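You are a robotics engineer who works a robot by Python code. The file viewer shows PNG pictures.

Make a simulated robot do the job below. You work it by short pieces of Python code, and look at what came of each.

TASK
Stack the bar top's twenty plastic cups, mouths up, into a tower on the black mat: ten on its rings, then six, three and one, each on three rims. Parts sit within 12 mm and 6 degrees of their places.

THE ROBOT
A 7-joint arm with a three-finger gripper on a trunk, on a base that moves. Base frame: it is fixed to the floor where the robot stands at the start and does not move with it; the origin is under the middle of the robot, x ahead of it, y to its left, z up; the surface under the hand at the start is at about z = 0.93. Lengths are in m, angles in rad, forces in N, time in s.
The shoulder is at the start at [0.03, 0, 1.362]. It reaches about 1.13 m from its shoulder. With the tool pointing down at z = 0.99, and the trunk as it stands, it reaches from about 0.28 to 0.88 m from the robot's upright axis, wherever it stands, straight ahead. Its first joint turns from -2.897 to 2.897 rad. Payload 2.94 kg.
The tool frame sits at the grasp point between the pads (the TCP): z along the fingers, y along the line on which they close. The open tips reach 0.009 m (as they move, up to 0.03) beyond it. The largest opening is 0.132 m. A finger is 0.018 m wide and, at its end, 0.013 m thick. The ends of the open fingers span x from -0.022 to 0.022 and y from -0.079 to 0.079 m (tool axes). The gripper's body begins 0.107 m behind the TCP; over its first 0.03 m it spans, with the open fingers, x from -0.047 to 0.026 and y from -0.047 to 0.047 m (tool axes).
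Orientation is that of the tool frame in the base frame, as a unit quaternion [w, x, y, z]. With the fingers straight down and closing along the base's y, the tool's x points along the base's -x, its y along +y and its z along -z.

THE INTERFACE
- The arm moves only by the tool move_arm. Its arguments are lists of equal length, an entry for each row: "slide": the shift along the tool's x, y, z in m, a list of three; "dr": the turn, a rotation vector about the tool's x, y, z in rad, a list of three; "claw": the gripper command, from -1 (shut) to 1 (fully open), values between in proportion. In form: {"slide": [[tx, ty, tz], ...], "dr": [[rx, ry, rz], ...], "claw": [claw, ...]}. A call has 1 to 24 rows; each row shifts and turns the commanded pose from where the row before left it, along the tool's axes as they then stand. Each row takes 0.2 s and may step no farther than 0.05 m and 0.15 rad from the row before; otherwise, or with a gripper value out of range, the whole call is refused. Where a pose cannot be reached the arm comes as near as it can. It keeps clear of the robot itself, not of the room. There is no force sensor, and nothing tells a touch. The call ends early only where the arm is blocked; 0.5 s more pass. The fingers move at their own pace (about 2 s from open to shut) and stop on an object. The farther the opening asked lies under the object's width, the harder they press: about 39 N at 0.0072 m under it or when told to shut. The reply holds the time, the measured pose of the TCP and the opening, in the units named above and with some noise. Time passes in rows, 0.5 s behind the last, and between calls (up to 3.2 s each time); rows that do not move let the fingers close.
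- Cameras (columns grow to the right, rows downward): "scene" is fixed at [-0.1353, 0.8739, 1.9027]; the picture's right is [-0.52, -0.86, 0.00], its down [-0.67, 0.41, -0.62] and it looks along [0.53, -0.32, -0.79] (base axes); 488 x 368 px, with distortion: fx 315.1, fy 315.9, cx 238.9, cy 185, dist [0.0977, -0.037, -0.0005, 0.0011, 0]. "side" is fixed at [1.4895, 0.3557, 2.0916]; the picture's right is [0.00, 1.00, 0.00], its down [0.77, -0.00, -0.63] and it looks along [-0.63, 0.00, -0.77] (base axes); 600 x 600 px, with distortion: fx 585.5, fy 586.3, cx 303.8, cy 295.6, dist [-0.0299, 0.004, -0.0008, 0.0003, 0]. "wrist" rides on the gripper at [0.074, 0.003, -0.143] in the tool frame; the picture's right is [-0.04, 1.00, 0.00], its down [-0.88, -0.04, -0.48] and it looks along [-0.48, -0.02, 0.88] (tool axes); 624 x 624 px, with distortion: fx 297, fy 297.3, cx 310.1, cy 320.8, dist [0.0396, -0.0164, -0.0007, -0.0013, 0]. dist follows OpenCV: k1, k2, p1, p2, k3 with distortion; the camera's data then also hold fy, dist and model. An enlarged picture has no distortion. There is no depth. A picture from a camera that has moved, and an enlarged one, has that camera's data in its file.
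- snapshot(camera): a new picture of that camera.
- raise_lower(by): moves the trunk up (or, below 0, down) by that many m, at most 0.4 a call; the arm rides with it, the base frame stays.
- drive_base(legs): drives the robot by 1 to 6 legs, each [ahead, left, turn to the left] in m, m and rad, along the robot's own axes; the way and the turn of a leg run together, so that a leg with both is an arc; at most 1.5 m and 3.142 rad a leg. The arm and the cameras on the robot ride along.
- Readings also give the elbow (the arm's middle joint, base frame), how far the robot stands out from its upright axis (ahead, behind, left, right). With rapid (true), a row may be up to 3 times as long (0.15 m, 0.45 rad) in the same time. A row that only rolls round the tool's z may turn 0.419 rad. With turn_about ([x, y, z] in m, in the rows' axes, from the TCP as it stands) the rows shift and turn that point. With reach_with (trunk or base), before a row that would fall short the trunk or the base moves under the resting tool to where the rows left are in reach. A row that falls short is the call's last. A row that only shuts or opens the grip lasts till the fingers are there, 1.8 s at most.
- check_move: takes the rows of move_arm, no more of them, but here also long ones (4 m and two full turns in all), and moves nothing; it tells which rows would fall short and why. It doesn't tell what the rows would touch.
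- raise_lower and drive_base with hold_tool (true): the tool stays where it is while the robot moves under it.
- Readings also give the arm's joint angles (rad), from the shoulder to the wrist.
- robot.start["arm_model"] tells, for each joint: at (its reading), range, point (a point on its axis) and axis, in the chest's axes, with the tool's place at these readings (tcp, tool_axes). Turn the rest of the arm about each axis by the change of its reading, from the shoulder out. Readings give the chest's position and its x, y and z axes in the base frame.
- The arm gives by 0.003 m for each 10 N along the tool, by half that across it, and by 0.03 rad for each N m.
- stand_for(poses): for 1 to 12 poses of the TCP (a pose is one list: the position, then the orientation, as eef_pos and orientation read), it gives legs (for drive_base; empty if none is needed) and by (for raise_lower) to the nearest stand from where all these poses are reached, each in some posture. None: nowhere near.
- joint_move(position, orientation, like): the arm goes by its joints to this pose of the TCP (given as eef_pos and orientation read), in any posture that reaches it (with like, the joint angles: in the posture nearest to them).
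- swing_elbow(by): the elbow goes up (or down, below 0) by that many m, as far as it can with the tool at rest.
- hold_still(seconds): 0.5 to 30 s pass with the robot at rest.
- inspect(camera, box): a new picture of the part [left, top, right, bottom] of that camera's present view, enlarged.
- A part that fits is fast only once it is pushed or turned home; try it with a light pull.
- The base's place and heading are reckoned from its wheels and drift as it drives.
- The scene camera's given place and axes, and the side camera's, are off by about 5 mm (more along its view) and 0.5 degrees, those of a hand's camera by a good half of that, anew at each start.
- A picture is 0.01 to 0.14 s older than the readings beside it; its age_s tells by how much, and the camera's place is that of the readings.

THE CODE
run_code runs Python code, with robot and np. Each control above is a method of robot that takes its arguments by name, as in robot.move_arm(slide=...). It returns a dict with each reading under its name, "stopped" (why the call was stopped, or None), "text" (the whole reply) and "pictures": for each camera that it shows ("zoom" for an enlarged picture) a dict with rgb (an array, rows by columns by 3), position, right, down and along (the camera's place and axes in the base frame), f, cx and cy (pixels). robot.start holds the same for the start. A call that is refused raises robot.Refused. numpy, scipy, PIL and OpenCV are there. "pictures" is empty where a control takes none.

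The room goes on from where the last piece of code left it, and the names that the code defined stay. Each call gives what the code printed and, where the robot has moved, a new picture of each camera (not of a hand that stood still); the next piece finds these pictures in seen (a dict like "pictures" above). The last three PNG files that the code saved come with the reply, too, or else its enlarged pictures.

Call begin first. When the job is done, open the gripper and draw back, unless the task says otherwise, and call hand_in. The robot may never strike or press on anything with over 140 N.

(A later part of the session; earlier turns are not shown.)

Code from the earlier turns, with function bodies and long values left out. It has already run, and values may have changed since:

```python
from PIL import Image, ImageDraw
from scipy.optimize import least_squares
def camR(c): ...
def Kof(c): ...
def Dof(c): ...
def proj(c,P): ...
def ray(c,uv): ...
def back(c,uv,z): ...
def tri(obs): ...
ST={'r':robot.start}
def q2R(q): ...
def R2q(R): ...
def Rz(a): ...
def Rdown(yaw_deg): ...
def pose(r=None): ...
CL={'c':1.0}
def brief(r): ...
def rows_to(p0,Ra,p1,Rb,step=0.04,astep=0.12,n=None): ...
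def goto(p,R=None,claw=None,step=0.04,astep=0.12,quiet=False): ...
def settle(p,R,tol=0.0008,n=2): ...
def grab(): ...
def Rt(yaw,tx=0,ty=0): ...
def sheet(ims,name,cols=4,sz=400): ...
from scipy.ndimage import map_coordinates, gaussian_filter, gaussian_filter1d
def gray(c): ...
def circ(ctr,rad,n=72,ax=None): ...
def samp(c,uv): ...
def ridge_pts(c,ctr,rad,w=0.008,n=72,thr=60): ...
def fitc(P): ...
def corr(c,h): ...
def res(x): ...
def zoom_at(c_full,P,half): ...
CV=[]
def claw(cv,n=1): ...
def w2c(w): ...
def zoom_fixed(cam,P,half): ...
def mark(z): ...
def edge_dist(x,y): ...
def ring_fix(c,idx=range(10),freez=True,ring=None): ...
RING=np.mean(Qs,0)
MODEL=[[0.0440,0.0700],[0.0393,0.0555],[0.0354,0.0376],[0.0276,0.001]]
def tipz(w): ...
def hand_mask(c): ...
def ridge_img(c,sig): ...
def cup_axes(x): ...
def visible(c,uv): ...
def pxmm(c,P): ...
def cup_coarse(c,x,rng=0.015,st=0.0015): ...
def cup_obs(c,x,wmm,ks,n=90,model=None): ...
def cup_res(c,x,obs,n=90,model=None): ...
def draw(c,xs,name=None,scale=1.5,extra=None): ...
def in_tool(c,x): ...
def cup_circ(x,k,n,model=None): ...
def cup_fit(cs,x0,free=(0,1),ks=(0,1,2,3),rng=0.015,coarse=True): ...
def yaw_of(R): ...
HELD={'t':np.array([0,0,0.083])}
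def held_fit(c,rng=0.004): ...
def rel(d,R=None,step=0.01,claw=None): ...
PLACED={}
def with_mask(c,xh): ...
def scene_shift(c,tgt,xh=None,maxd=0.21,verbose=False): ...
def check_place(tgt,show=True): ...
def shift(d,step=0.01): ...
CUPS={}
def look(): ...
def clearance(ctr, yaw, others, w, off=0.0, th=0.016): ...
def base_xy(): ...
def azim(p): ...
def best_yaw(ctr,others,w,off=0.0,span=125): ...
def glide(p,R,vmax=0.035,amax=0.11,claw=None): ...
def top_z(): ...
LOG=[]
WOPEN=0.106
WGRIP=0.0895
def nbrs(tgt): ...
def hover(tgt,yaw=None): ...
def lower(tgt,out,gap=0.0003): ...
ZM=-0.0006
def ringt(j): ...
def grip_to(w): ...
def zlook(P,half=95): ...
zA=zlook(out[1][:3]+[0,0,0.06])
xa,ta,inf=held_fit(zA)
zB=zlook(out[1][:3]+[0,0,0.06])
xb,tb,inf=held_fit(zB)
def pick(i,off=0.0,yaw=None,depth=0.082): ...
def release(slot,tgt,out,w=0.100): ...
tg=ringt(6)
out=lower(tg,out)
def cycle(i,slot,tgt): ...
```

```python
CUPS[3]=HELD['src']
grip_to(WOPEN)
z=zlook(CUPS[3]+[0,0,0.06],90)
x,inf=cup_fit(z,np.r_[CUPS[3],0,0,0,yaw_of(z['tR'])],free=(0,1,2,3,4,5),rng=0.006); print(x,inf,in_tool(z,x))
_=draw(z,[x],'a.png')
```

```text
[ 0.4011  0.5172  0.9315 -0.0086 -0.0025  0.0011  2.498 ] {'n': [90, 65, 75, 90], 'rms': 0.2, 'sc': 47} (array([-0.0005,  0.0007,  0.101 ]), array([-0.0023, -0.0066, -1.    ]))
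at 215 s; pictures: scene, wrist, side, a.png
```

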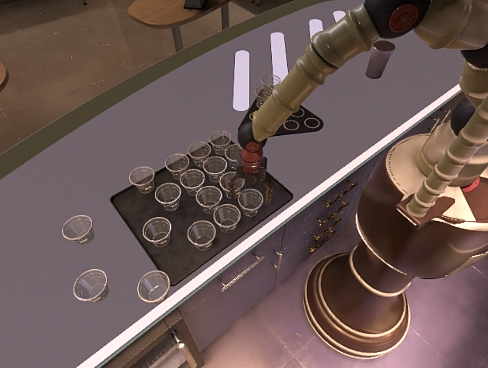

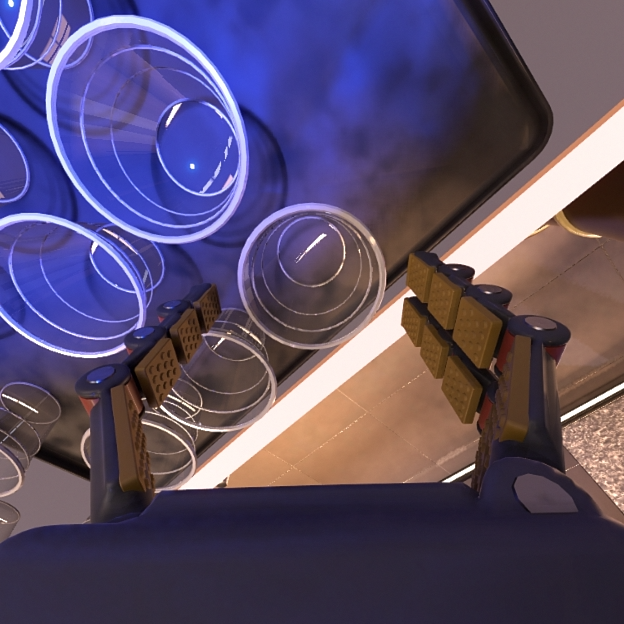

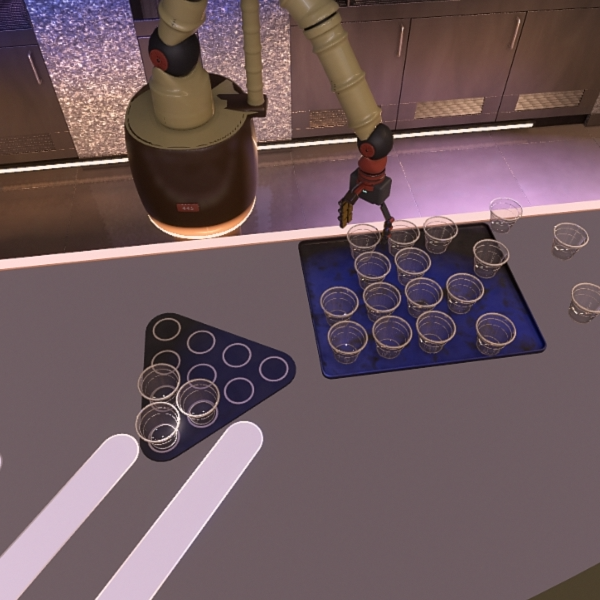

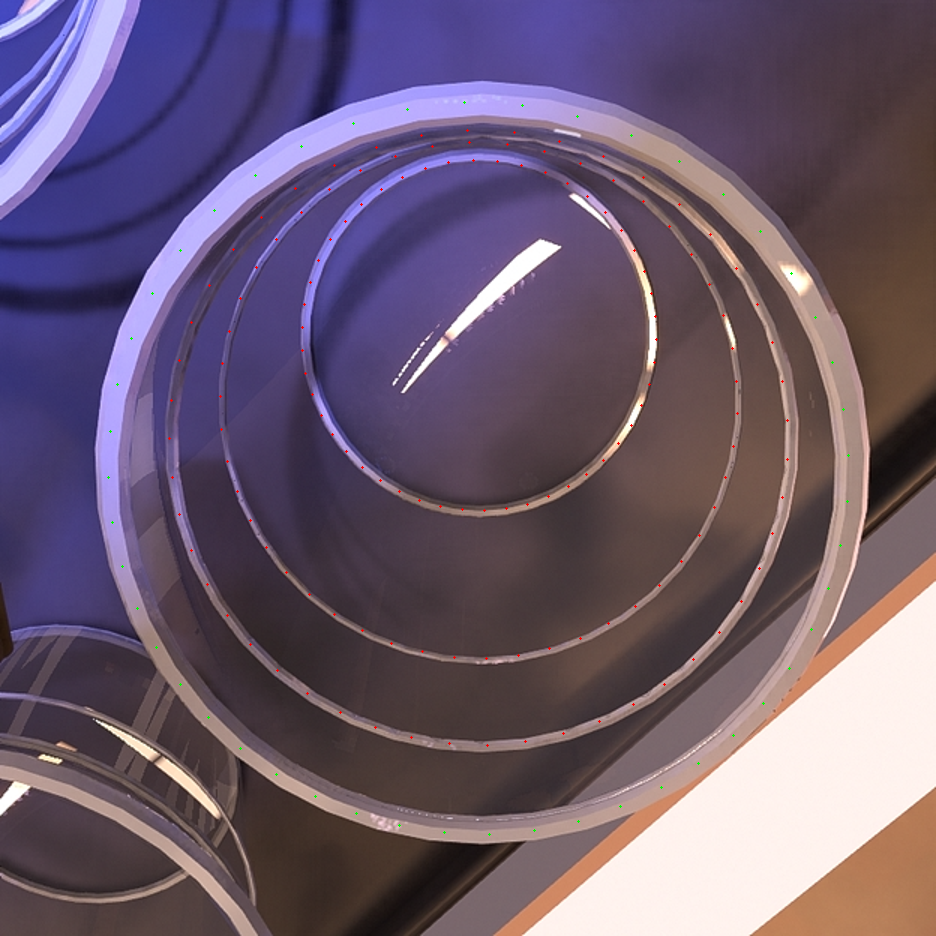

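```python
def shape(z,x,zb=None):
    x=np.array(list(x)+[0]*(7-len(x)),float); out=[]
    ob=cup_obs(z,x,1.8,(0,1,2,3)); R=z['tR']; ex=R[:2,0]/np.linalg.norm(R[:2,0]); ey=np.array([-ex[1],ex[0]])
    for k,ii,q,nn,s in ob:
        P=back(z,q,(x[2] if zb is None else zb)+MODEL[k][1])[:,:2]
        def f(v):
            d=P-v[:2]; th=np.arctan2(d@ey,d@ex); return (np.linalg.norm(d,axis=1)-v[2]-v[3]*np.cos(2*th)-v[4]*np.sin(2*th))*1000
        s_=least_squares(f,[x[0],x[1],MODEL[k][0],0,0],loss='cauchy',f_scale=0.2,x_scale=0.001); v=s_.x
        out.append('k%d c(%.1f %.1f) dr %.2f c2 %.2f s2 %.2f'%(k,(v[0]-x[0])*1000,(v[1]-x[1])*1000,(v[2]-MODEL[k][0])*1000,v[3]*1000,v[4]*1000))
    return '\n'.join(out)
print(shape(z,x,0.9355)); 
c=look()
for i in (6,7,4):
    xx,inf=cup_fit(c,CUPS[i],free=(0,1,2),rng=0.006); print(i,xx[:3],inf)
print(c['tp'],c['rp'])
r=robot.hold_still(seconds=15); ST['r']=r
z=zlook(CUPS[3]+[0,0,0.06],90)
x,inf=cup_fit(z,np.r_[CUPS[3],0,0,0,yaw_of(z['tR'])],free=(0,1,2,3,4,5),rng=0.006); print(x,inf,in_tool(z,x)); print(shape(z,x,0.9355))
print('held 2nd'); print(shape(zA,xa)); print('released 2nd'); print(shape(zB,xb))
```

```text
k0 c(1.3 -0.5) dr -1.21 c2 0.95 s2 -0.07
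k1 c(0.8 -0.4) dr -0.96 c2 0.74 s2 -0.08
k2 c(0.9 -0.6) dr -0.61 c2 0.71 s2 0.03
k3 c(1.0 -0.7) dr -0.61 c2 0.50 s2 -0.00
6 [0.5052 0.5316 0.9347] {'n': [90, 63, 47, 58], 'rms': 0.2, 'sc': 58}
7 [0.4907 0.6343 0.9353] {'n': [48, 52, 59, 53], 'rms': 0.31, 'sc': 56}
4 [0.3883 0.6199 0.9357] {'n': [50, 39, 48, 49], 'rms': 0.33, 'sc': 49}
[0.4015 0.5176 1.0326] [0.4015 0.5181 1.0324]
[ 0.4011  0.5172  0.9316 -0.0082 -0.0026  0.0011  2.498 ] {'n': [90, 65, 75, 90], 'rms': 0.21, 'sc': 47} (array([-0.0006,  0.0007,  0.101 ]), array([-0.0021, -0.0063, -1.    ]))
k0 c(1.3 -0.5) dr -1.20 c2 0.95 s2 -0.07
k1 c(0.5 -0.4) dr -1.06 c2 0.66 s2 -0.14
k2 c(0.9 -0.6) dr -0.60 c2 0.71 s2 0.02
k3 c(1.0 -0.7) dr -0.60 c2 0.50 s2 -0.01
held 2nd
k0 c(0.1 0.5) dr -0.08 c2 0.63 s2 -0.05
k1 c(0.3 0.5) dr -0.09 c2 0.45 s2 -0.20
k2 c(0.0 0.3) dr 0.16 c2 0.35 s2 -0.05
k3 c(-0.1 -0.1) dr -0.09 c2 0.24 s2 -0.00
released 2nd
k0 c(0.4 -0.1) dr -0.17 c2 0.43 s2 0.02
k1 c(0.4 0.0) dr -0.09 c2 0.25 s2 -0.09
k2 c(0.2 0.0) dr 0.14 c2 0.16 s2 0.00
k3 c(-0.1 -0.0) dr -0.10 c2 0.10 s2 0.02
at 231 s; pictures: scene, wrist, side, 332_zoom.png
```

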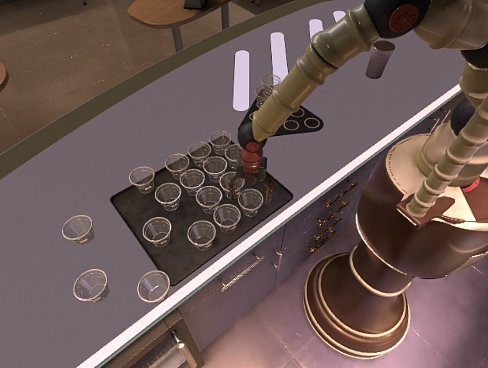

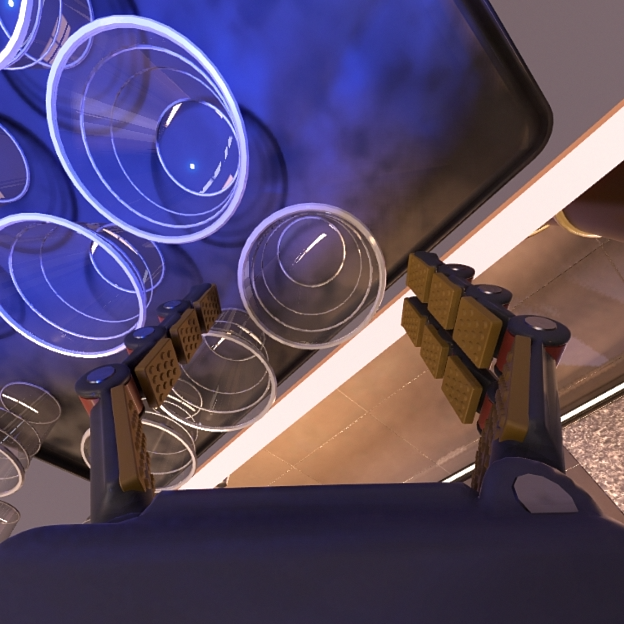

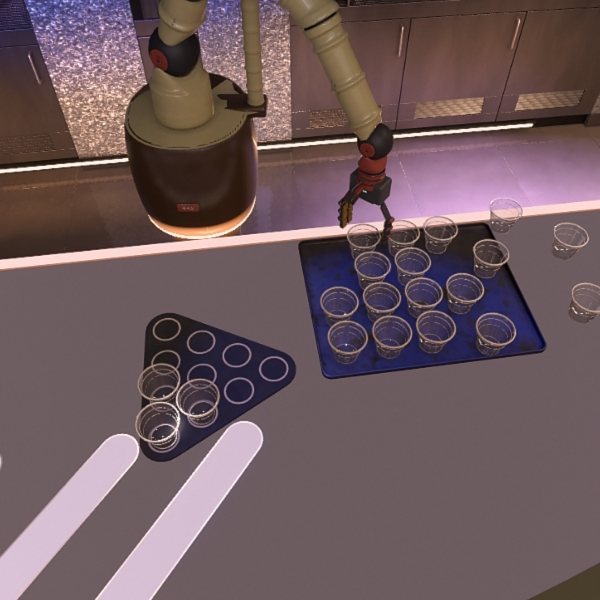

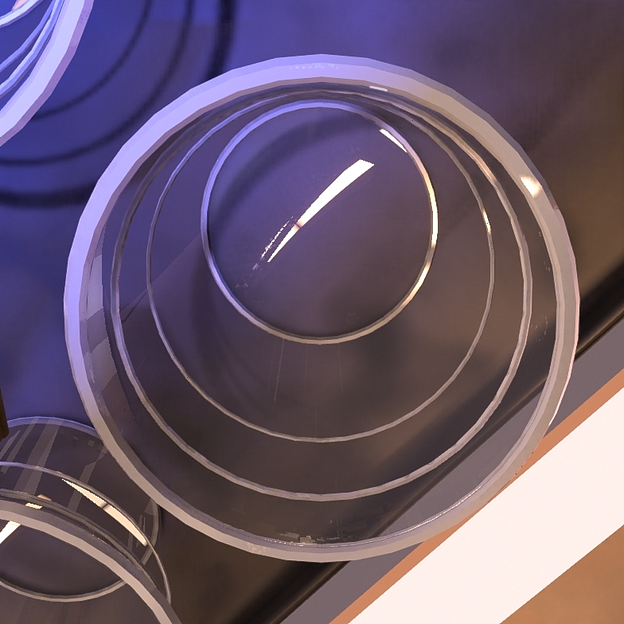

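```python
CUPS[3][:2]=[0.4022,0.5168]; DENT={3:np.degrees(yaw_of(z['tR']))}
def approach(i,off=0.0,yaw=None,depth=0.082):
    x0=CUPS[i]; others=[v for k,v in CUPS.items() if k!=i]
    y,cl=best_yaw(x0,others,WOPEN,off)
    if yaw is not None: y=yaw; cl=clearance(x0,y,others,WOPEN,off)
    print('pick',i,'yaw %.0f clear %.1f mm reach %.3f'%(y,cl*1000,np.linalg.norm(x0[:2]-base_xy())))
    assert cl>0.004
    R=Rdown(y); zs=top_z()+0.06; p0,Ra=pose()
    if p0[2]<zs-0.005: glide([p0[0],p0[1],zs],Ra)
    o=-R[:,0]*off
    glide(np.r_[(x0+o)[:2],max(top_z()+0.06,x0[2]+0.14)],R,claw=w2c(WOPEN))
    if pose()[0][2]>x0[2]+0.155: glide(np.r_[(x0+o)[:2],x0[2]+0.14],R)
    c=look(); x,inf=cup_fit(c,x0,free=(0,1,2),rng=0.02); assert inf['rms']<0.7 and inf['n'][0]>55,(x,inf)
    assert abs(x[2]-x0[2])<0.006 and abs(c['w']-WOPEN)<0.002,(x,x0,c['w'])
    shift(x[:3]+o+[0,0,depth+0.026]-c['tp'],0.015)
    c=look(); x,inf=cup_fit(c,x,free=(0,1,2),rng=0.005); assert inf['rms']<0.7,(x,inf)
    e=x[:3]+o+[0,0,depth]-c['tp']
    if np.linalg.norm(e[:2])>0.002: shift([e[0],e[1],0]); e[:2]=0
    shift(e,0.009)
    for k in range(6):
        c=look(); x,inf=cup_fit(c,x,free=(0,1,2),rng=0.005); t,_=in_tool(c,x); e=x[:3]+o+[0,0,depth]-c['tp']
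        if (abs(t[1]+0.0002)<0.0006 and abs(t[0]-off)<0.0015 and abs(e[2])<0.002) or k==5: break
        shift(e*0.8)
    HELD['t']=t; print(' at cup',x[:3],'t',(t*1000).round(1),inf['rms'])
    assert inf['rms']<0.7 and abs(t[1])<0.003
    return x
def squeeze_state():
    p,R=pose(); z=zlook(p+R@HELD['t']+[0,0,0.06]); xh,t,inf=held_fit(z)
    return z,xh,t,inf
x=approach(13)
z,xh,t,inf=squeeze_state(); print('free',(t*1000).round(2)); print(shape(z,xh))
for w in [0.0945,0.093,0.092]:
    claw(w2c(w),3); ws=[robot.hold_still(seconds=0.5)['grip_width'] for k in range(3)]
    z,xh,t,inf=squeeze_state(); print('w',w,ws,(t*1000).round(2),'oval %.2f'%(xh[5]*1000))
    shift([0,0,0.003],0.001); z,xh,t1,inf=squeeze_state(); print('   lifted',(t1*1000).round(2),'oval %.2f'%(xh[5]*1000),z['w'])
    if t1[2]-t[2]<0.001: print('HOLDS'); break
    shift([0,0,-0.003],0.001)
```

```text
pick 13 yaw -43 clear 12.1 mm reach 0.788
 at cup [0.7266 0.4575 0.9372] t [ 0.3 -0.8 80.8] 0.28
free [-0.06 -0.49 81.14]
k0 c(-0.5 0.5) dr 0.21 c2 0.00 s2 -0.22
k1 c(0.4 0.1) dr -0.06 c2 0.09 s2 -0.22
k2 c(0.1 -0.1) dr 0.11 c2 0.08 s2 -0.05
k3 c(-0.0 0.0) dr -0.02 c2 -0.04 s2 -0.09
w 0.0945 [0.0946, 0.0946, 0.0946] [-0.37 -0.08 80.66] oval 0.37
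   lifted [-0.27 -0.74 83.63] oval 0.41 0.0946
w 0.093 [0.0932, 0.0932, 0.0932] [-0.18  0.91 81.2 ] oval 0.41
   lifted [-0.11  0.14 84.05] oval 0.36 0.0932
w 0.092 [0.0915, 0.0915, 0.0915] [-0.63  0.63 81.28] oval 0.36
   lifted [-0.77  0.6  84.42] oval 0.39 0.0915
at 261 s; pictures: scene, wrist, side, 370_zoom.png, 378_zoom.png, 382_zoom.png
```

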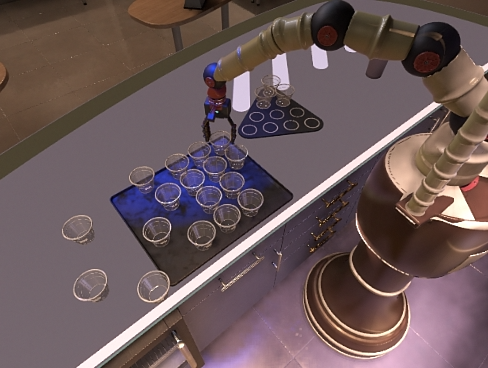

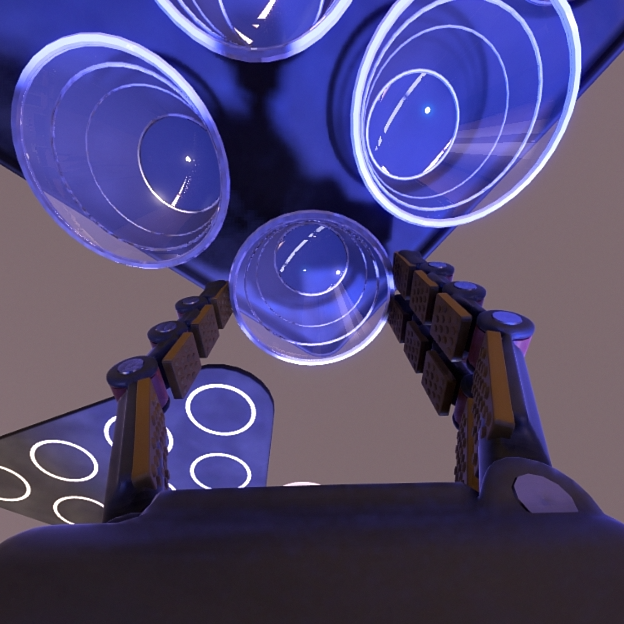

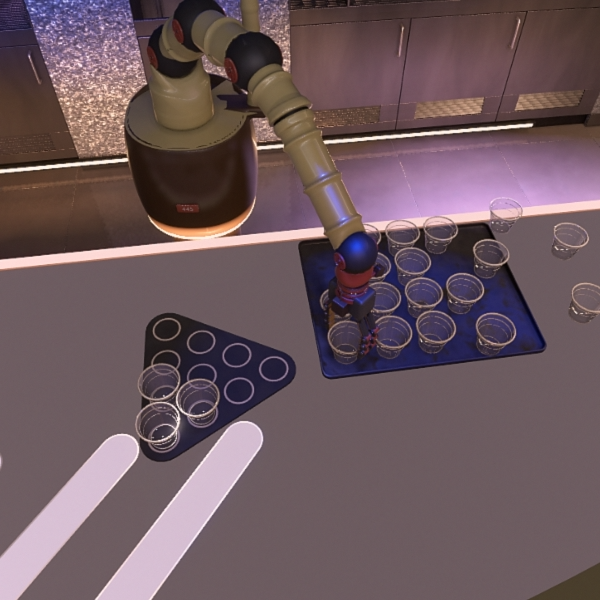

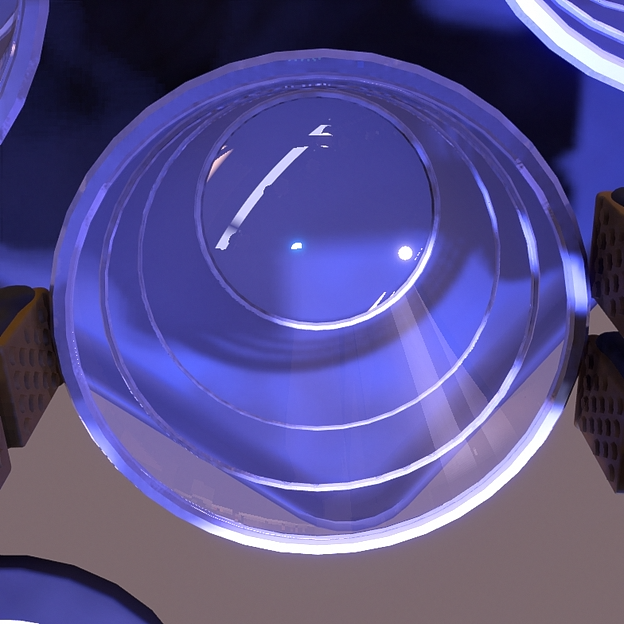

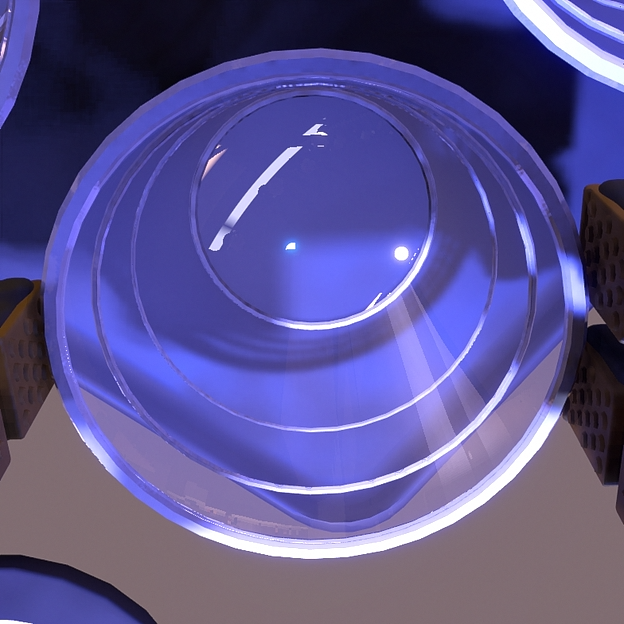

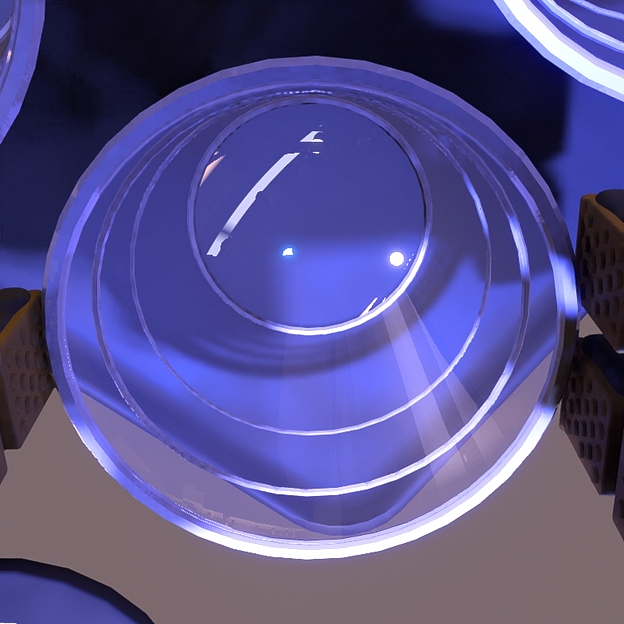

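```python
def tiny(): Image.new('RGB',(8,8)).save('t.png')
for w in [0.0912,0.0906,0.0900]:
    claw(w2c(w),3); ws=[robot.hold_still(seconds=0.5)['grip_width'] for k in range(3)]
    z,xh,t,inf=squeeze_state(); print('w',w,ws,(t*1000).round(2),'oval %.2f'%(xh[5]*1000)); print(shape(z,xh).split('\n')[3])
    shift([0,0,0.003],0.001); z,xh,t1,inf=squeeze_state(); print('   lifted',(t1*1000).round(2),'oval %.2f'%(xh[5]*1000),z['w']); print(shape(z,xh).split('\n')[3])
    if t1[2]-t[2]<0.001: print('HOLDS'); break
    shift([0,0,-0.003],0.001)
tiny()
```

```text
w 0.0912 [0.0915, 0.0915, 0.0915] [-0.55  0.52 81.03] oval 0.37
k3 c(-0.0 0.1) dr -0.04 c2 -0.04 s2 -0.07
   lifted [-0.59  0.57 84.34] oval 0.34 0.0915
k3 c(-0.0 0.1) dr -0.04 c2 -0.05 s2 -0.07
w 0.0906 [0.0915, 0.0915, 0.0915] [-0.57  0.54 81.51] oval 0.32
k3 c(-0.0 0.1) dr -0.04 c2 -0.05 s2 -0.09
   lifted [-0.05  0.55 83.87] oval 0.36 0.0915
k3 c(-0.0 0.1) dr -0.03 c2 -0.03 s2 -0.08
w 0.09 [0.0908, 0.0908, 0.0908] [-1.2   0.29 81.47] oval 0.55
k3 c(-0.0 0.0) dr -0.07 c2 0.05 s2 -0.06
   lifted [-1.17  0.32 81.55] oval 0.55 0.091
k3 c(-0.0 0.1) dr -0.02 c2 0.03 s2 -0.14
HOLDS
at 276 s; pictures: scene, wrist, side, t.png
```

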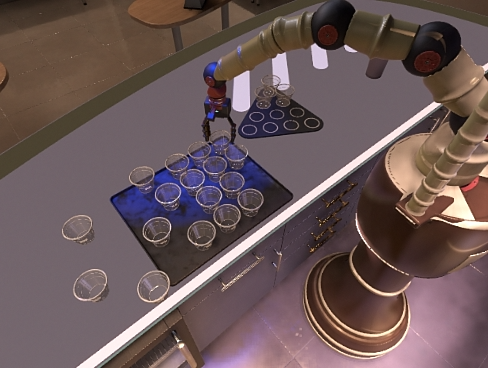

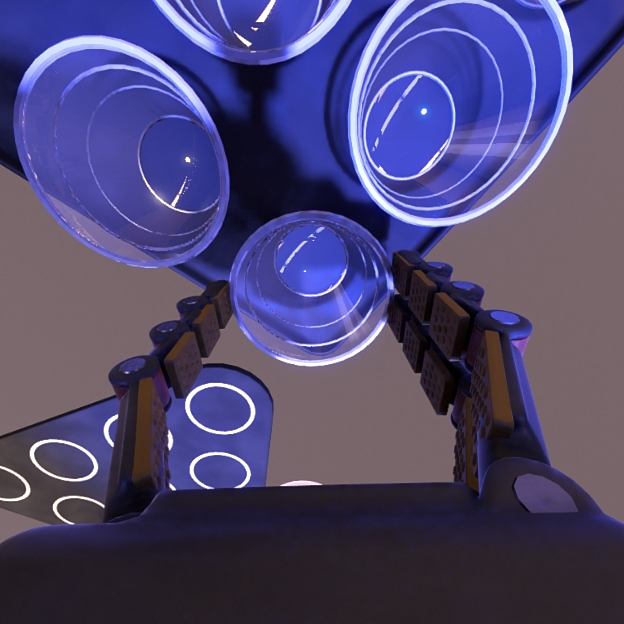

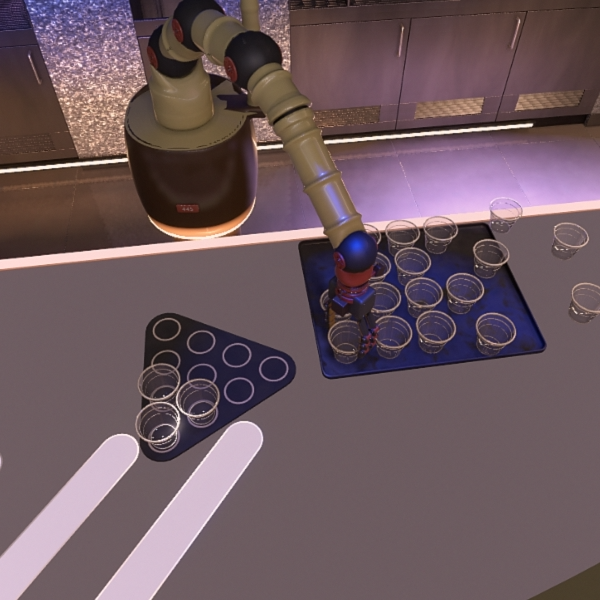

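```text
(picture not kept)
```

```python
shift([0,0,-0.003],0.001)
grip_to(0.097)
z,xh,t,inf=squeeze_state(); print('free',(t*1000).round(2),shape(z,xh).split('\n')[3])
claw(w2c(0.0908),3); ws=[robot.hold_still(seconds=0.5)['grip_width'] for k in range(3)]
z,xh,t,inf=squeeze_state(); print(ws,(t*1000).round(2),shape(z,xh).split('\n')[3])
shift([0,0,0.003],0.001); z,xh,t1,inf=squeeze_state(); print('   lifted',(t1*1000).round(2),z['w'],shape(z,xh).split('\n')[3])
if t1[2]-t[2]<0.001:
    # a brisk little up-down just above the tray tries the hold
    p0,Ra=pose(); up=(Ra.T@[0,0,0.012]).tolist(); dn=(Ra.T@[0,0,-0.012]).tolist()
    ST['r']=robot.move_arm(slide=[up,[0,0,0],dn,[0,0,0],up],dr=[[0,0,0]]*5,claw=[CL['c']]*5)
    z,xh,t1,inf=squeeze_state(); print('   jogged',(t1*1000).round(2),z['w'],np.degrees(xh[3:5]),shape(z,xh).split('\n')[3])
tiny()
```

```text
free [-0.28  0.53 80.81] k3 c(-0.0 0.1) dr -0.04 c2 -0.02 s2 -0.08
[0.0907, 0.0907, 0.0907] [-0.82  0.56 80.9 ] k3 c(-0.0 0.1) dr -0.03 c2 0.01 s2 -0.12
   lifted [-0.76  0.54 80.87] 0.0907 k3 c(-0.0 0.2) dr 0.06 c2 0.04 s2 -0.17
   jogged [-0.4   0.54 80.24] 0.0907 [-0.2127  0.1569] k3 c(-0.1 0.2) dr 0.12 c2 0.09 s2 -0.12
at 286 s; pictures: scene, wrist, side, t.png
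```

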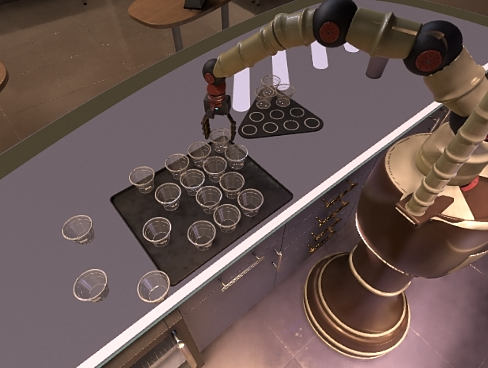

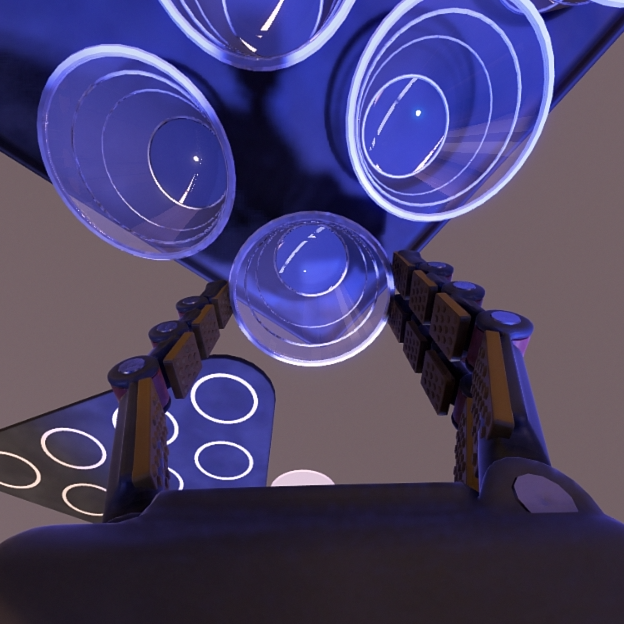

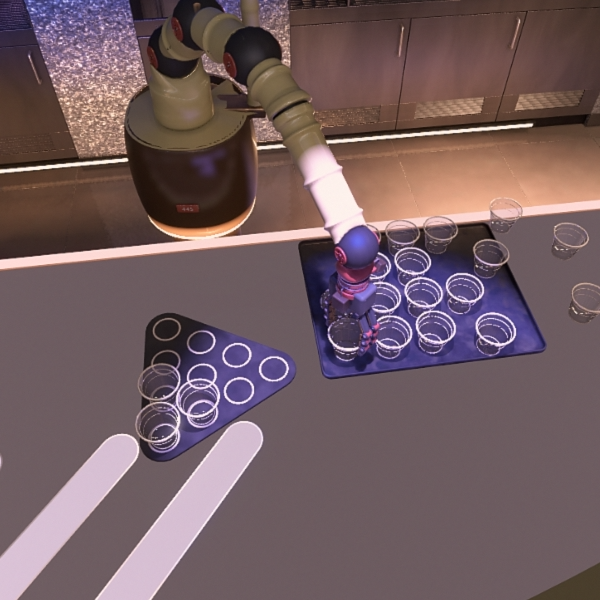

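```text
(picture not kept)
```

```python
WGRIP=0.0908
def take(i,ws=(0.0908,0.0903,0.0898)):
    held=False
    for n,w in enumerate(ws):
        grip_to(0.096)
        claw(w2c(w),3); robot.hold_still(seconds=1.2)
        c=look(); xh,t,inf=held_fit(c)
        shift([0,0,0.004],0.001); c=look(); xh,t1,inf=held_fit(c)
        print(' grip',w,'reads',c['w'],'t',(t*1000).round(1),'->',(t1*1000).round(1))
        if t1[2]-t[2]<0.0012: held=True; break
        shift([0,0,-0.004],0.001)
    assert held
    HELD['t']=t1; p0,Ra=pose(); up=(Ra.T@[0,0,0.010]).tolist(); dn=(Ra.T@[0,0,-0.008]).tolist()
    ST['r']=robot.move_arm(slide=[up,[0,0,0],dn,[0,0,0],up],dr=[[0,0,0]]*5,claw=[CL['c']]*5)
    c=look(); xh,t2,inf=held_fit(c); LOG.append(c)
    print(' lifted t',(t2*1000).round(1),'tilt',np.degrees(xh[3:5]).round(1),'oval %.1f'%(xh[5]*1000),inf['rms'])
    assert abs(t2[2]-t1[2])<0.0015 and inf['rms']<0.7 and np.degrees(np.hypot(*xh[3:5]))<3
    HELD['t']=t2; HELD['src']=CUPS.pop(i); HELD['i']=i
def pick(i,**k): approach(i,**k); take(i)
HELD['t']=t1; HELD['src']=CUPS.pop(13)
tg=ringt(5); out=hover(tg); out=lower(tg,out); _=release(5,tg,out)
```

```text
place yaw -17 clear 20.9 mm reach 0.729
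 held t [-1.1  0.1 81.8] tilt [0.3 0.1] oval 0.3 0.23 | shift [0.  0.7 0.4] {'n': 678, 'rms': 0.28} | err [ -0.4   1.4 105.5]
 held t [-0.9  0.2 81.6] tilt [0.3 0.2] oval 0.2 0.23 | shift [ 0.6 -0.6  1.1] {'n': 696, 'rms': 0.44} | err [-0.2 -0.3 21.2]
 held t [-1.2  0.2 81.7] tilt [ 0.3 -0.1] oval 0.2 0.24 | shift [0.  0.  0.3] {'n': 690, 'rms': 0.43} | err [-0.1 -0.4  8.5]
 held t [-0.8 -0.  81.2] tilt [0.1 0.3] oval 0.1 0.19 | shift [-0.1  0.6  0.8] {'n': 686, 'rms': 0.4} | err [-0.5  0.7  0.9]
 placed 5 err [-0.5  0.6 -0.2] tilt [0.1 0.2] 0.27 {'n': 847, 'rms': 0.51}
at 300 s; pictures: scene, wrist, side
```

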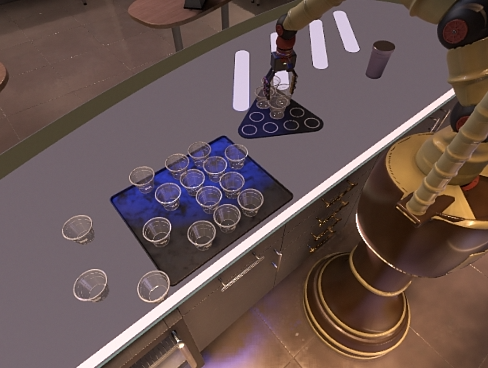

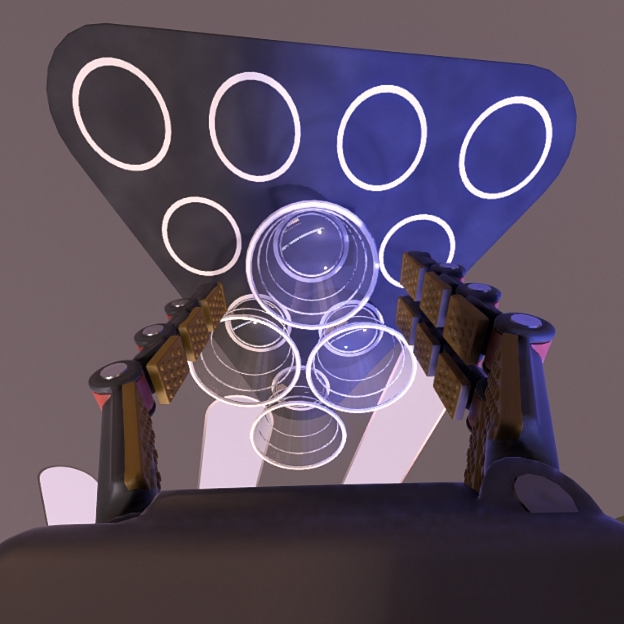

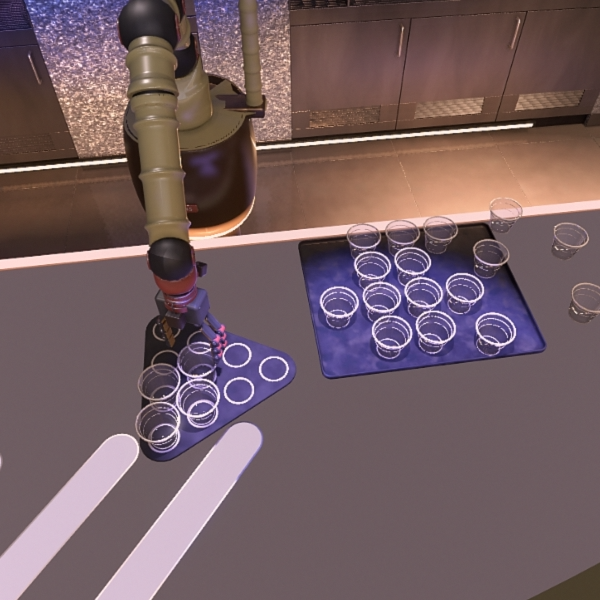

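```python
_=cycle(9,1,ringt(1))
_=cycle(14,8,ringt(8))
```

```text
pick 9 yaw 69 clear 22.6 mm reach 0.696
 at cup [0.6263 0.4451 0.9305] t [-0.1 -0.8 81.3] 0.63
 grip 0.0908 reads 0.0912 t [ 2.3 -0.1 76.2] -> [ 0.7 -0.2 79.7]
 grip 0.0903 reads 0.0902 t [ 0.5 -0.  80.6] -> [ 0.5  0.  80.6]
 lifted t [ 0.5  0.1 80.6] tilt [0.4 1.3] oval 1.0 0.24
place yaw 44 clear 20.1 mm reach 0.685
 held t [ 1.7 -0.1 77.5] tilt [-0.1  0. ] oval 0.3 0.22 | shift [0.9 0.5 2. ] {'n': 449, 'rms': 0.37} | err [ -1.5  -0.9 108.9]
Traceback (most recent call last):
  File "code35", line 2, in <module>
    _=cycle(9,1,ringt(1))
  File "code28", line 4, in cycle
    pick(i); out=hover(tgt); out=lower(tgt,out); return release(slot,tgt,out)
                 ~~~~~^^^^^
  File "code23", line 79, in hover
    out=check_place(tgt); assert abs(out[2][2]-HELD['t'][2])<0.003 and out[3]['rms']<0.7; return out
                                 ^^^^^^^^^^^^^^^^^^^^^^^^^^^^^^^^^^^^^^^^^^^^^^^^^^^^^^^
AssertionError
at 330 s; pictures: scene, wrist, side
```

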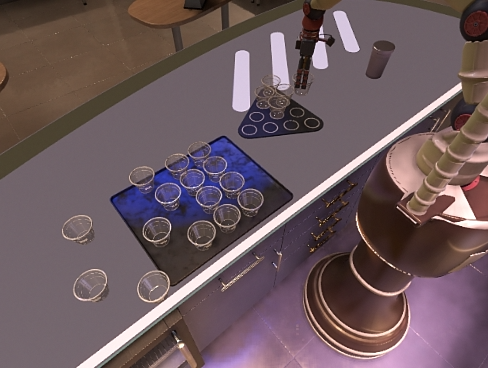

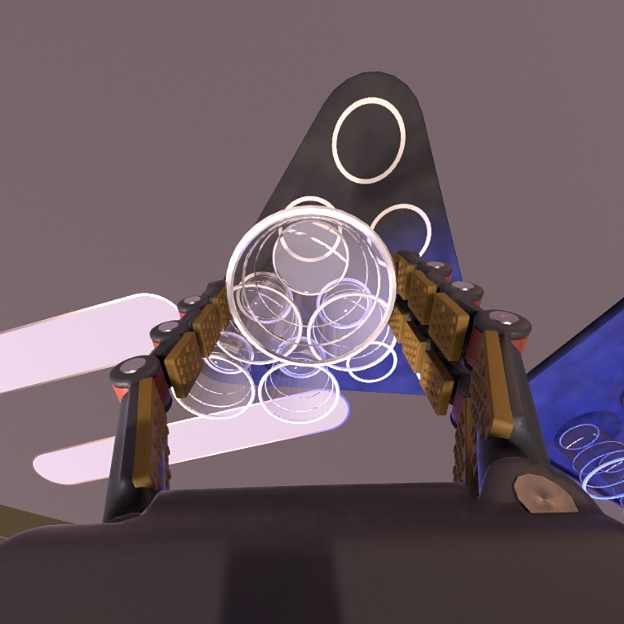

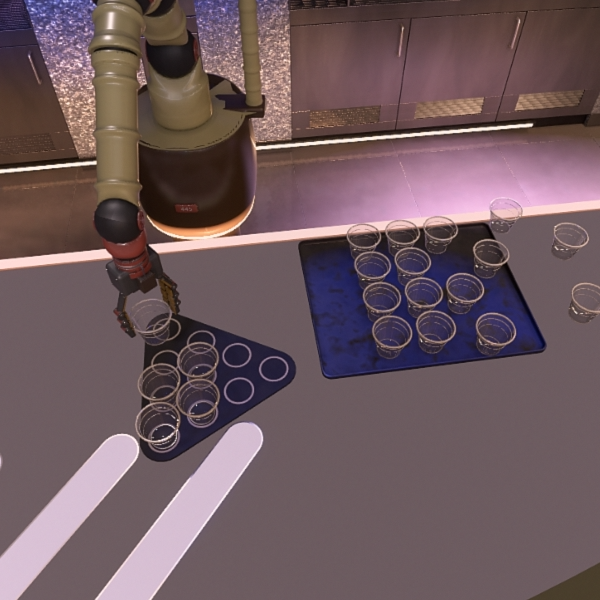

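```python
c0=LOG[-1]; xh0,t0,inf0=held_fit(c0); print(t0*1000,inf0)
HELD['t']=np.array([0.0017,-0.0001,0.0775]); xh1,t1,inf1=held_fit(c0); print(t1*1000,inf1)
def crop(c,xs,box=(210,185,415,390),sc=4):
    a=draw(c,xs,scale=sc); return a[box[1]*sc:box[3]*sc,box[0]*sc:box[2]*sc]
c=look(); xh,t,inf=held_fit(c); print(t*1000,inf)
sheet([crop(c0,[xh0]),crop(c,[xh])],'a.png',2,820)
```

```text
[ 0.5461  0.0917 80.5714] {'n': [59, 42, 37, 52], 'rms': 0.24, 'sc': 44}
[ 0.5404  0.0925 80.5789] {'n': [59, 42, 37, 52], 'rms': 0.25, 'sc': 42}
[ 1.7771 -0.107  77.5083] {'n': [70, 64, 62, 65], 'rms': 0.24, 'sc': 57}
at 330 s; pictures: scene, wrist, side, a.png
```

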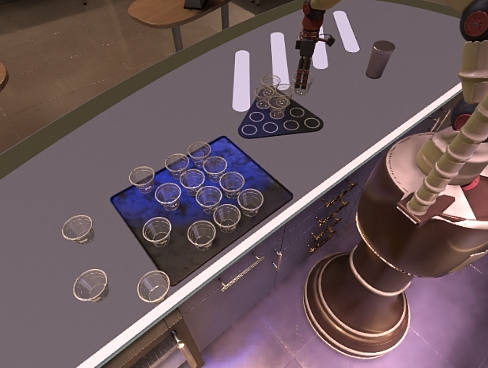

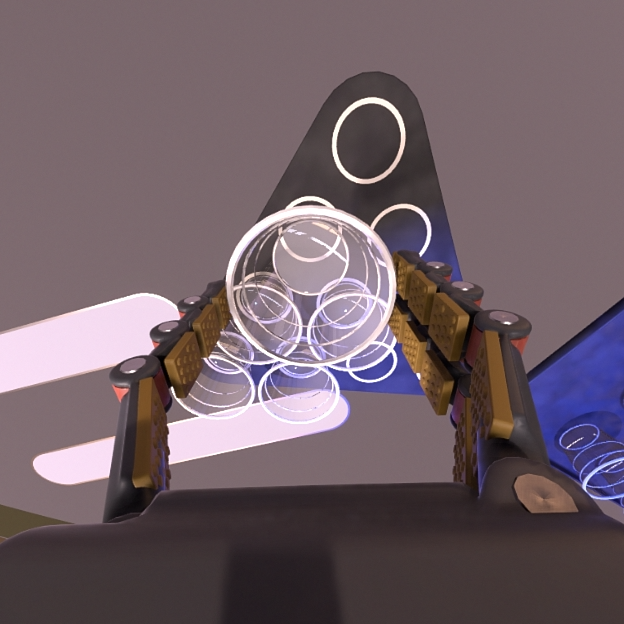

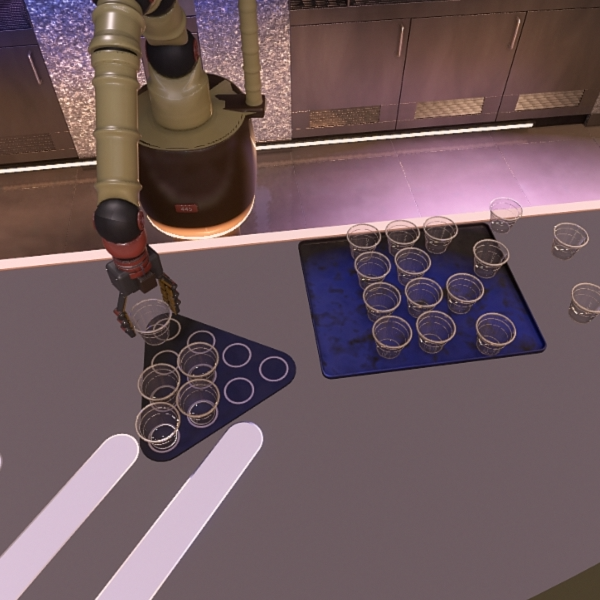

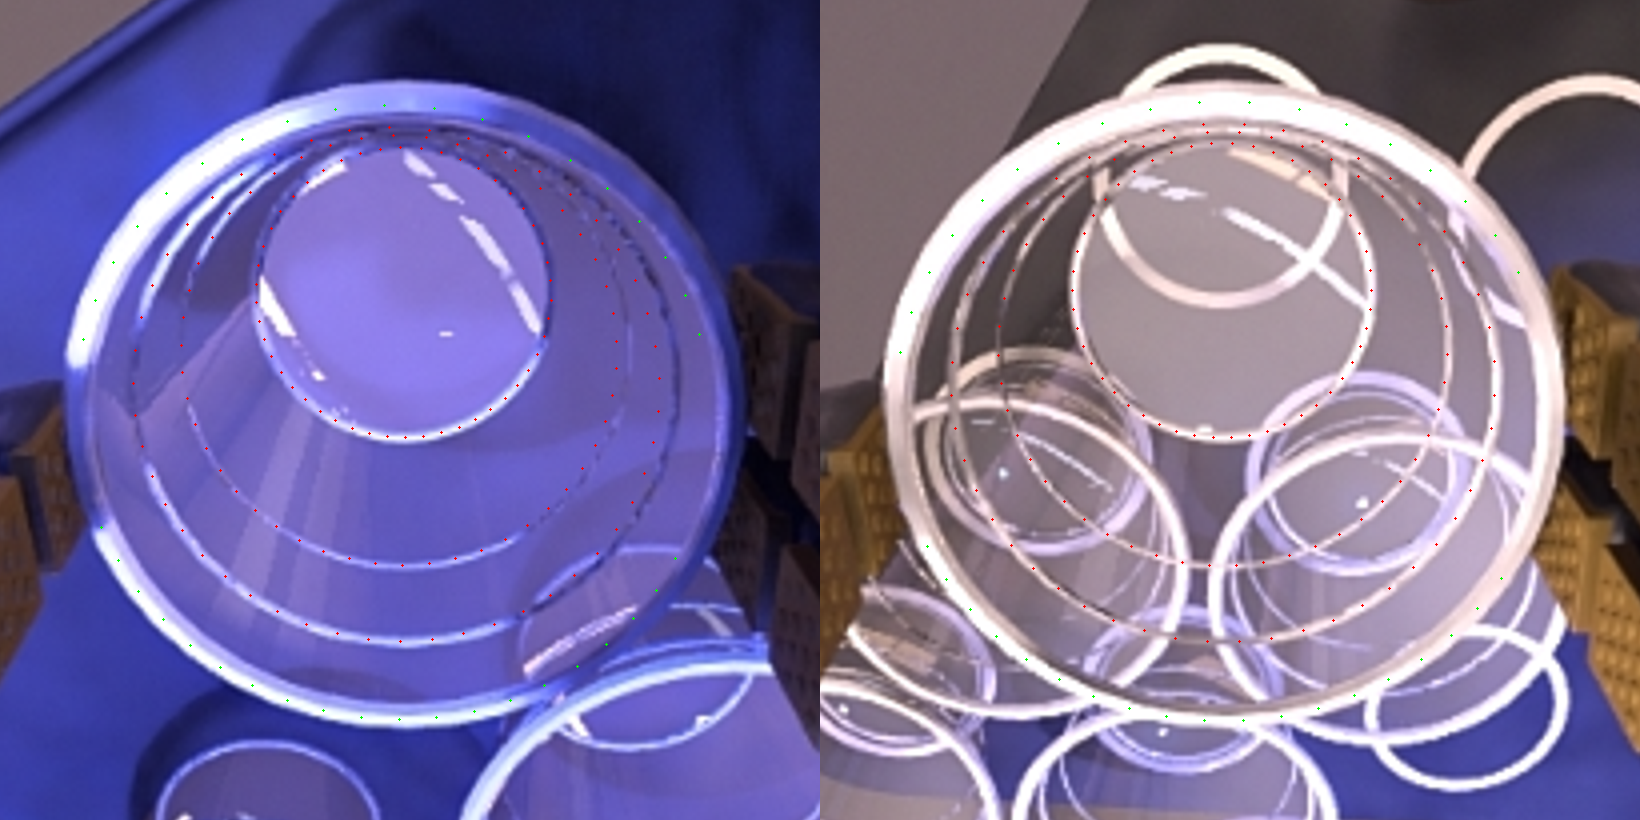

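```python
cup_obs_old=cup_obs
def rgbf(c):
    if 'rf' not in c: c['rf']=[gaussian_filter(c['rgb'][:,:,k].astype(float),0.5) for k in range(3)]
    return c['rf']
RHO=1.85
def cup_obs(c,x,wmm,ks,n=90,model=None):
    if model is not None: return cup_obs_old(c,x,wmm,ks,n,model)
    out=[]; st=0.125
    for k in ks:
        P=cup_circ(x,k,n); uv=proj(c,P); s=pxmm(c,P.mean(0))
        T=np.roll(P,-1,0)-np.roll(P,1,0); N=np.cross(T,P-c['position']); N/=np.linalg.norm(N,axis=1)[:,None]
        pad=int(3.0/st); m=int(wmm/st); o=np.arange(-m-pad,m+pad+1)*st
        Q=proj(c,(P[:,None]+o[None,:,None]*0.001*N[:,None]).reshape(-1,3)).reshape(n,len(o),2)
        V=np.stack([map_coordinates(ch,[Q[...,1],Q[...,0]],order=1,mode='nearest') for ch in rgbf(c)],-1)
        if k==0:
            g=np.sqrt(np.linalg.norm(gaussian_filter1d(V,0.3/st,axis=1,order=1),axis=2)/st); d=int(round(RHO/st))
            A=np.sqrt(np.roll(g,d,1)*np.roll(g,-d,1)); thr=3.0
        else:
            d=int(round(max(1.1,1.5/s)/st)); Vs=gaussian_filter1d(V,0.25/st,axis=1); a=Vs-np.roll(Vs,d,1); b=Vs-np.roll(Vs,-d,1)
            A=np.sqrt(np.maximum((a*b).sum(2),0)); thr=12
        A=gaussian_filter1d(A,0.2/st,axis=1)[:,pad:-pad]; oo=o[pad:-pad]; j=A.argmax(1)
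        ok=visible(c,uv)&(j>0)&(j<len(oo)-1)&(A.max(1)>thr)
        if k>0:
            for k2 in range(4):
                if k2==k: continue
                u2=proj(c,cup_circ(x,k2,360)); dd=np.linalg.norm(uv[:,None]-u2[None],axis=2).min(1); ok&=dd>(4.5 if k2==0 else 2.5)*s
        ii=np.where(ok)[0]; q=proj(c,P[ii]+oo[j[ii]][:,None]*0.001*N[ii]) if len(ii) else np.zeros((0,2))
        t=np.roll(uv,-1,0)-np.roll(uv,1,0); nn=np.c_[t[:,1],-t[:,0]]; nn/=np.linalg.norm(nn,axis=1)[:,None]
        out.append((k,ii,q,nn[ii],s))
    return out
for cc in CV:
    x,inf=cup_fit(cc,[0.7488,-0.1357,0.9325,0,0,0,0],free=(0,1,2,3,4,5)); print(x,inf)
    ob=cup_obs(cc,x,1.5,(0,1,2,3)); print('   mean res',[round(float(np.median(cup_res(cc,x,[o]))),2) for o in ob])
for cc in (c0,c):
    for tz in (0.075,0.081):
        HELD['t']=np.array([0.0017,-0.0001,tz]); xh,t,inf=held_fit(cc); print((t*1000).round(2),np.degrees(xh[3:5]).round(2),round(xh[5]*1000,2),inf)
HELD['t']=t
```

```text
[ 0.7482 -0.1361  0.9314  0.0007  0.0003  0.      0.    ] {'n': [87, 90, 90, 89], 'rms': 0.19, 'sc': 59}
   mean res [-0.24, 0.0, 0.24, 0.0]
[ 0.7494 -0.1366  0.9331 -0.0004 -0.0005  0.0003  0.    ] {'n': [89, 49, 68, 69], 'rms': 0.34, 'sc': 57}
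   mean res [-0.49, 0.13, 0.23, 0.0]
[ 0.7484 -0.1356  0.9315 -0.0008 -0.003  -0.0002  0.    ] {'n': [90, 58, 69, 69], 'rms': 0.33, 'sc': 59}
   mean res [-0.25, 0.12, 0.12, 0.0]
[ 1.76  0.09 77.88] [ 0.18 -0.3 ] 0.43 {'n': [69, 65, 41, 65], 'rms': 0.34, 'sc': 43}
[ 1.77  0.09 77.87] [ 0.17 -0.3 ] 0.44 {'n': [69, 65, 41, 65], 'rms': 0.33, 'sc': 44}
[ 1.85 -0.1  77.5 ] [-0.14 -0.15] 0.45 {'n': [69, 65, 62, 68], 'rms': 0.35, 'sc': 57}
[ 1.85 -0.1  77.48] [-0.12 -0.13] 0.44 {'n': [69, 65, 62, 68], 'rms': 0.34, 'sc': 55}
at 330 s; pictures: none, as the robot has not moved
```

```python
xs=[cup_fit(cc,[0.7488,-0.1357,0.9325],free=(0,1,2))[0] for cc in CV]
obs=[cup_obs(cc,x,1.5,(0,1,2,3)) for cc,x in zip(CV,xs)]
def f(v):
    M=[list(v[0:2]),list(v[2:4]),list(v[4:6]),MODEL[3]]
    return np.concatenate([cup_res(cc,np.r_[v[6+3*i:9+3*i],0,0],obs[i],model=M) for i,cc in enumerate(CV)])
s=least_squares(f,np.r_[np.ravel(MODEL[:3]),np.concatenate([x[:3] for x in xs])],loss='cauchy',f_scale=0.2,x_scale=0.001)
print(s.x*1000,np.median(np.abs(s.fun))*1.48)
MODEL[:3]=[list(s.x[0:2]),list(s.x[2:4]),list(s.x[4:6])]
for cc in (c0,c):
    xh,t,inf=held_fit(cc); print((t*1000).round(2),np.degrees(xh[3:5]).round(2),round(xh[5]*1000,2),inf)
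HELD['t']=t
for i in CUPS: CUPS[i][2]=0.9315 if i in (17,18,19) else 0.9355
def approach(i,off=0.0,yaw=None,depth=0.082):
    x0=CUPS[i]; others=[v for k,v in CUPS.items() if k!=i]
    y,cl=best_yaw(x0,others,WOPEN,off)
    if yaw is not None: y=yaw; cl=clearance(x0,y,others,WOPEN,off)
    print('pick',i,'yaw %.0f clear %.1f mm reach %.3f'%(y,cl*1000,np.linalg.norm(x0[:2]-base_xy())))
    assert cl>0.004
    R=Rdown(y); zs=top_z()+0.06; p0,Ra=pose()
    if p0[2]<zs-0.005: glide([p0[0],p0[1],zs],Ra)
    o=-R[:,0]*off
    glide(np.r_[(x0+o)[:2],max(top_z()+0.06,x0[2]+0.14)],R,claw=w2c(WOPEN))
    if pose()[0][2]>x0[2]+0.155: glide(np.r_[(x0+o)[:2],x0[2]+0.14],R)
    def see(x,rng):
        for k in range(4):
            c=look(); y,inf=cup_fit(c,np.r_[x[:2],x0[2]],free=(0,1,2),rng=rng)
            if inf['rms']<0.6 and inf['n'][0]>55 and abs(y[2]-x0[2])<0.0035: return c,y,inf
            print('  doubtful',y[:3],inf); robot.hold_still(seconds=1.5)
        LOG.append(c); raise RuntimeError('no good fit')
    c,x,inf=see(x0,0.02); assert abs(c['w']-WOPEN)<0.002
    shift(x[:3]+o+[0,0,depth+0.026]-c['tp'],0.015)
    c,x,inf=see(x,0.005)
    e=x[:3]+o+[0,0,depth]-c['tp']
    if np.linalg.norm(e[:2])>0.002: shift([e[0],e[1],0]); e[:2]=0
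    shift(e,0.009)
    for k in range(6):
        c,x,inf=see(x,0.005); t,_=in_tool(c,x); e=x[:3]+o+[0,0,depth]-c['tp']
        if (abs(t[1])<0.0007 and abs(t[0]-off)<0.0015 and abs(e[2])<0.002) or k==5: break
        shift(e*0.8)
    HELD['t']=t; print(' at cup',x[:3],'t',(t*1000).round(1),inf['rms'])
    assert abs(t[1])<0.003
    return x
tg=ringt(1); out=check_place(tg); out=lower(tg,out); _=release(1,tg,out)
```

```text
[  43.8696   69.2419   39.1902   56.2493   35.5215   38.1606  748.1835 -136.0847  931.6037  749.6221 -136.5318  932.5718  748.2884 -135.8606
  930.9211] 0.0837470755386779
[ 1.82  0.09 77.96] [ 0.23 -0.24] 0.4 {'n': [65, 69, 39, 63], 'rms': 0.17, 'sc': 43}
[ 1.69 -0.1  78.  ] [ 0.04 -0.27] 0.31 {'n': [62, 66, 61, 68], 'rms': 0.19, 'sc': 57}
 held t [ 1.7 -0.1 78. ] tilt [ 0.1 -0.2] oval 0.3 0.19 | shift [0.8 0.5 2.1] {'n': 459, 'rms': 0.39} | err [ -1.5  -0.9 108.4]
 held t [ 1.9 -0.2 77.8] tilt [-0.1 -0.2] oval 0.4 0.19 | shift [1.2 0.9 2.3] {'n': 447, 'rms': 0.38} | err [ 0.2 -0.6 22.3]
 held t [ 1.6 -0.2 78. ] tilt [ 0.1 -0.4] oval 0.3 0.19 | shift [ 0.9 -0.8  1.5] {'n': 428, 'rms': 0.4} | err [-0.4  0.4  7.8]
 held t [ 2.  -0.2 77.7] tilt [-0.3 -0.2] oval 0.4 0.19 | shift [-0.  -0.9  0.4] {'n': 422, 'rms': 0.48} | err [ 0.4 -0.6  0.5]
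 placed 1 err [-0.3 -0.4 -0.6] tilt [ 0.1 -0.1] 0.19 {'n': 613, 'rms': 0.38}
at 340 s; pictures: scene, wrist, side
```

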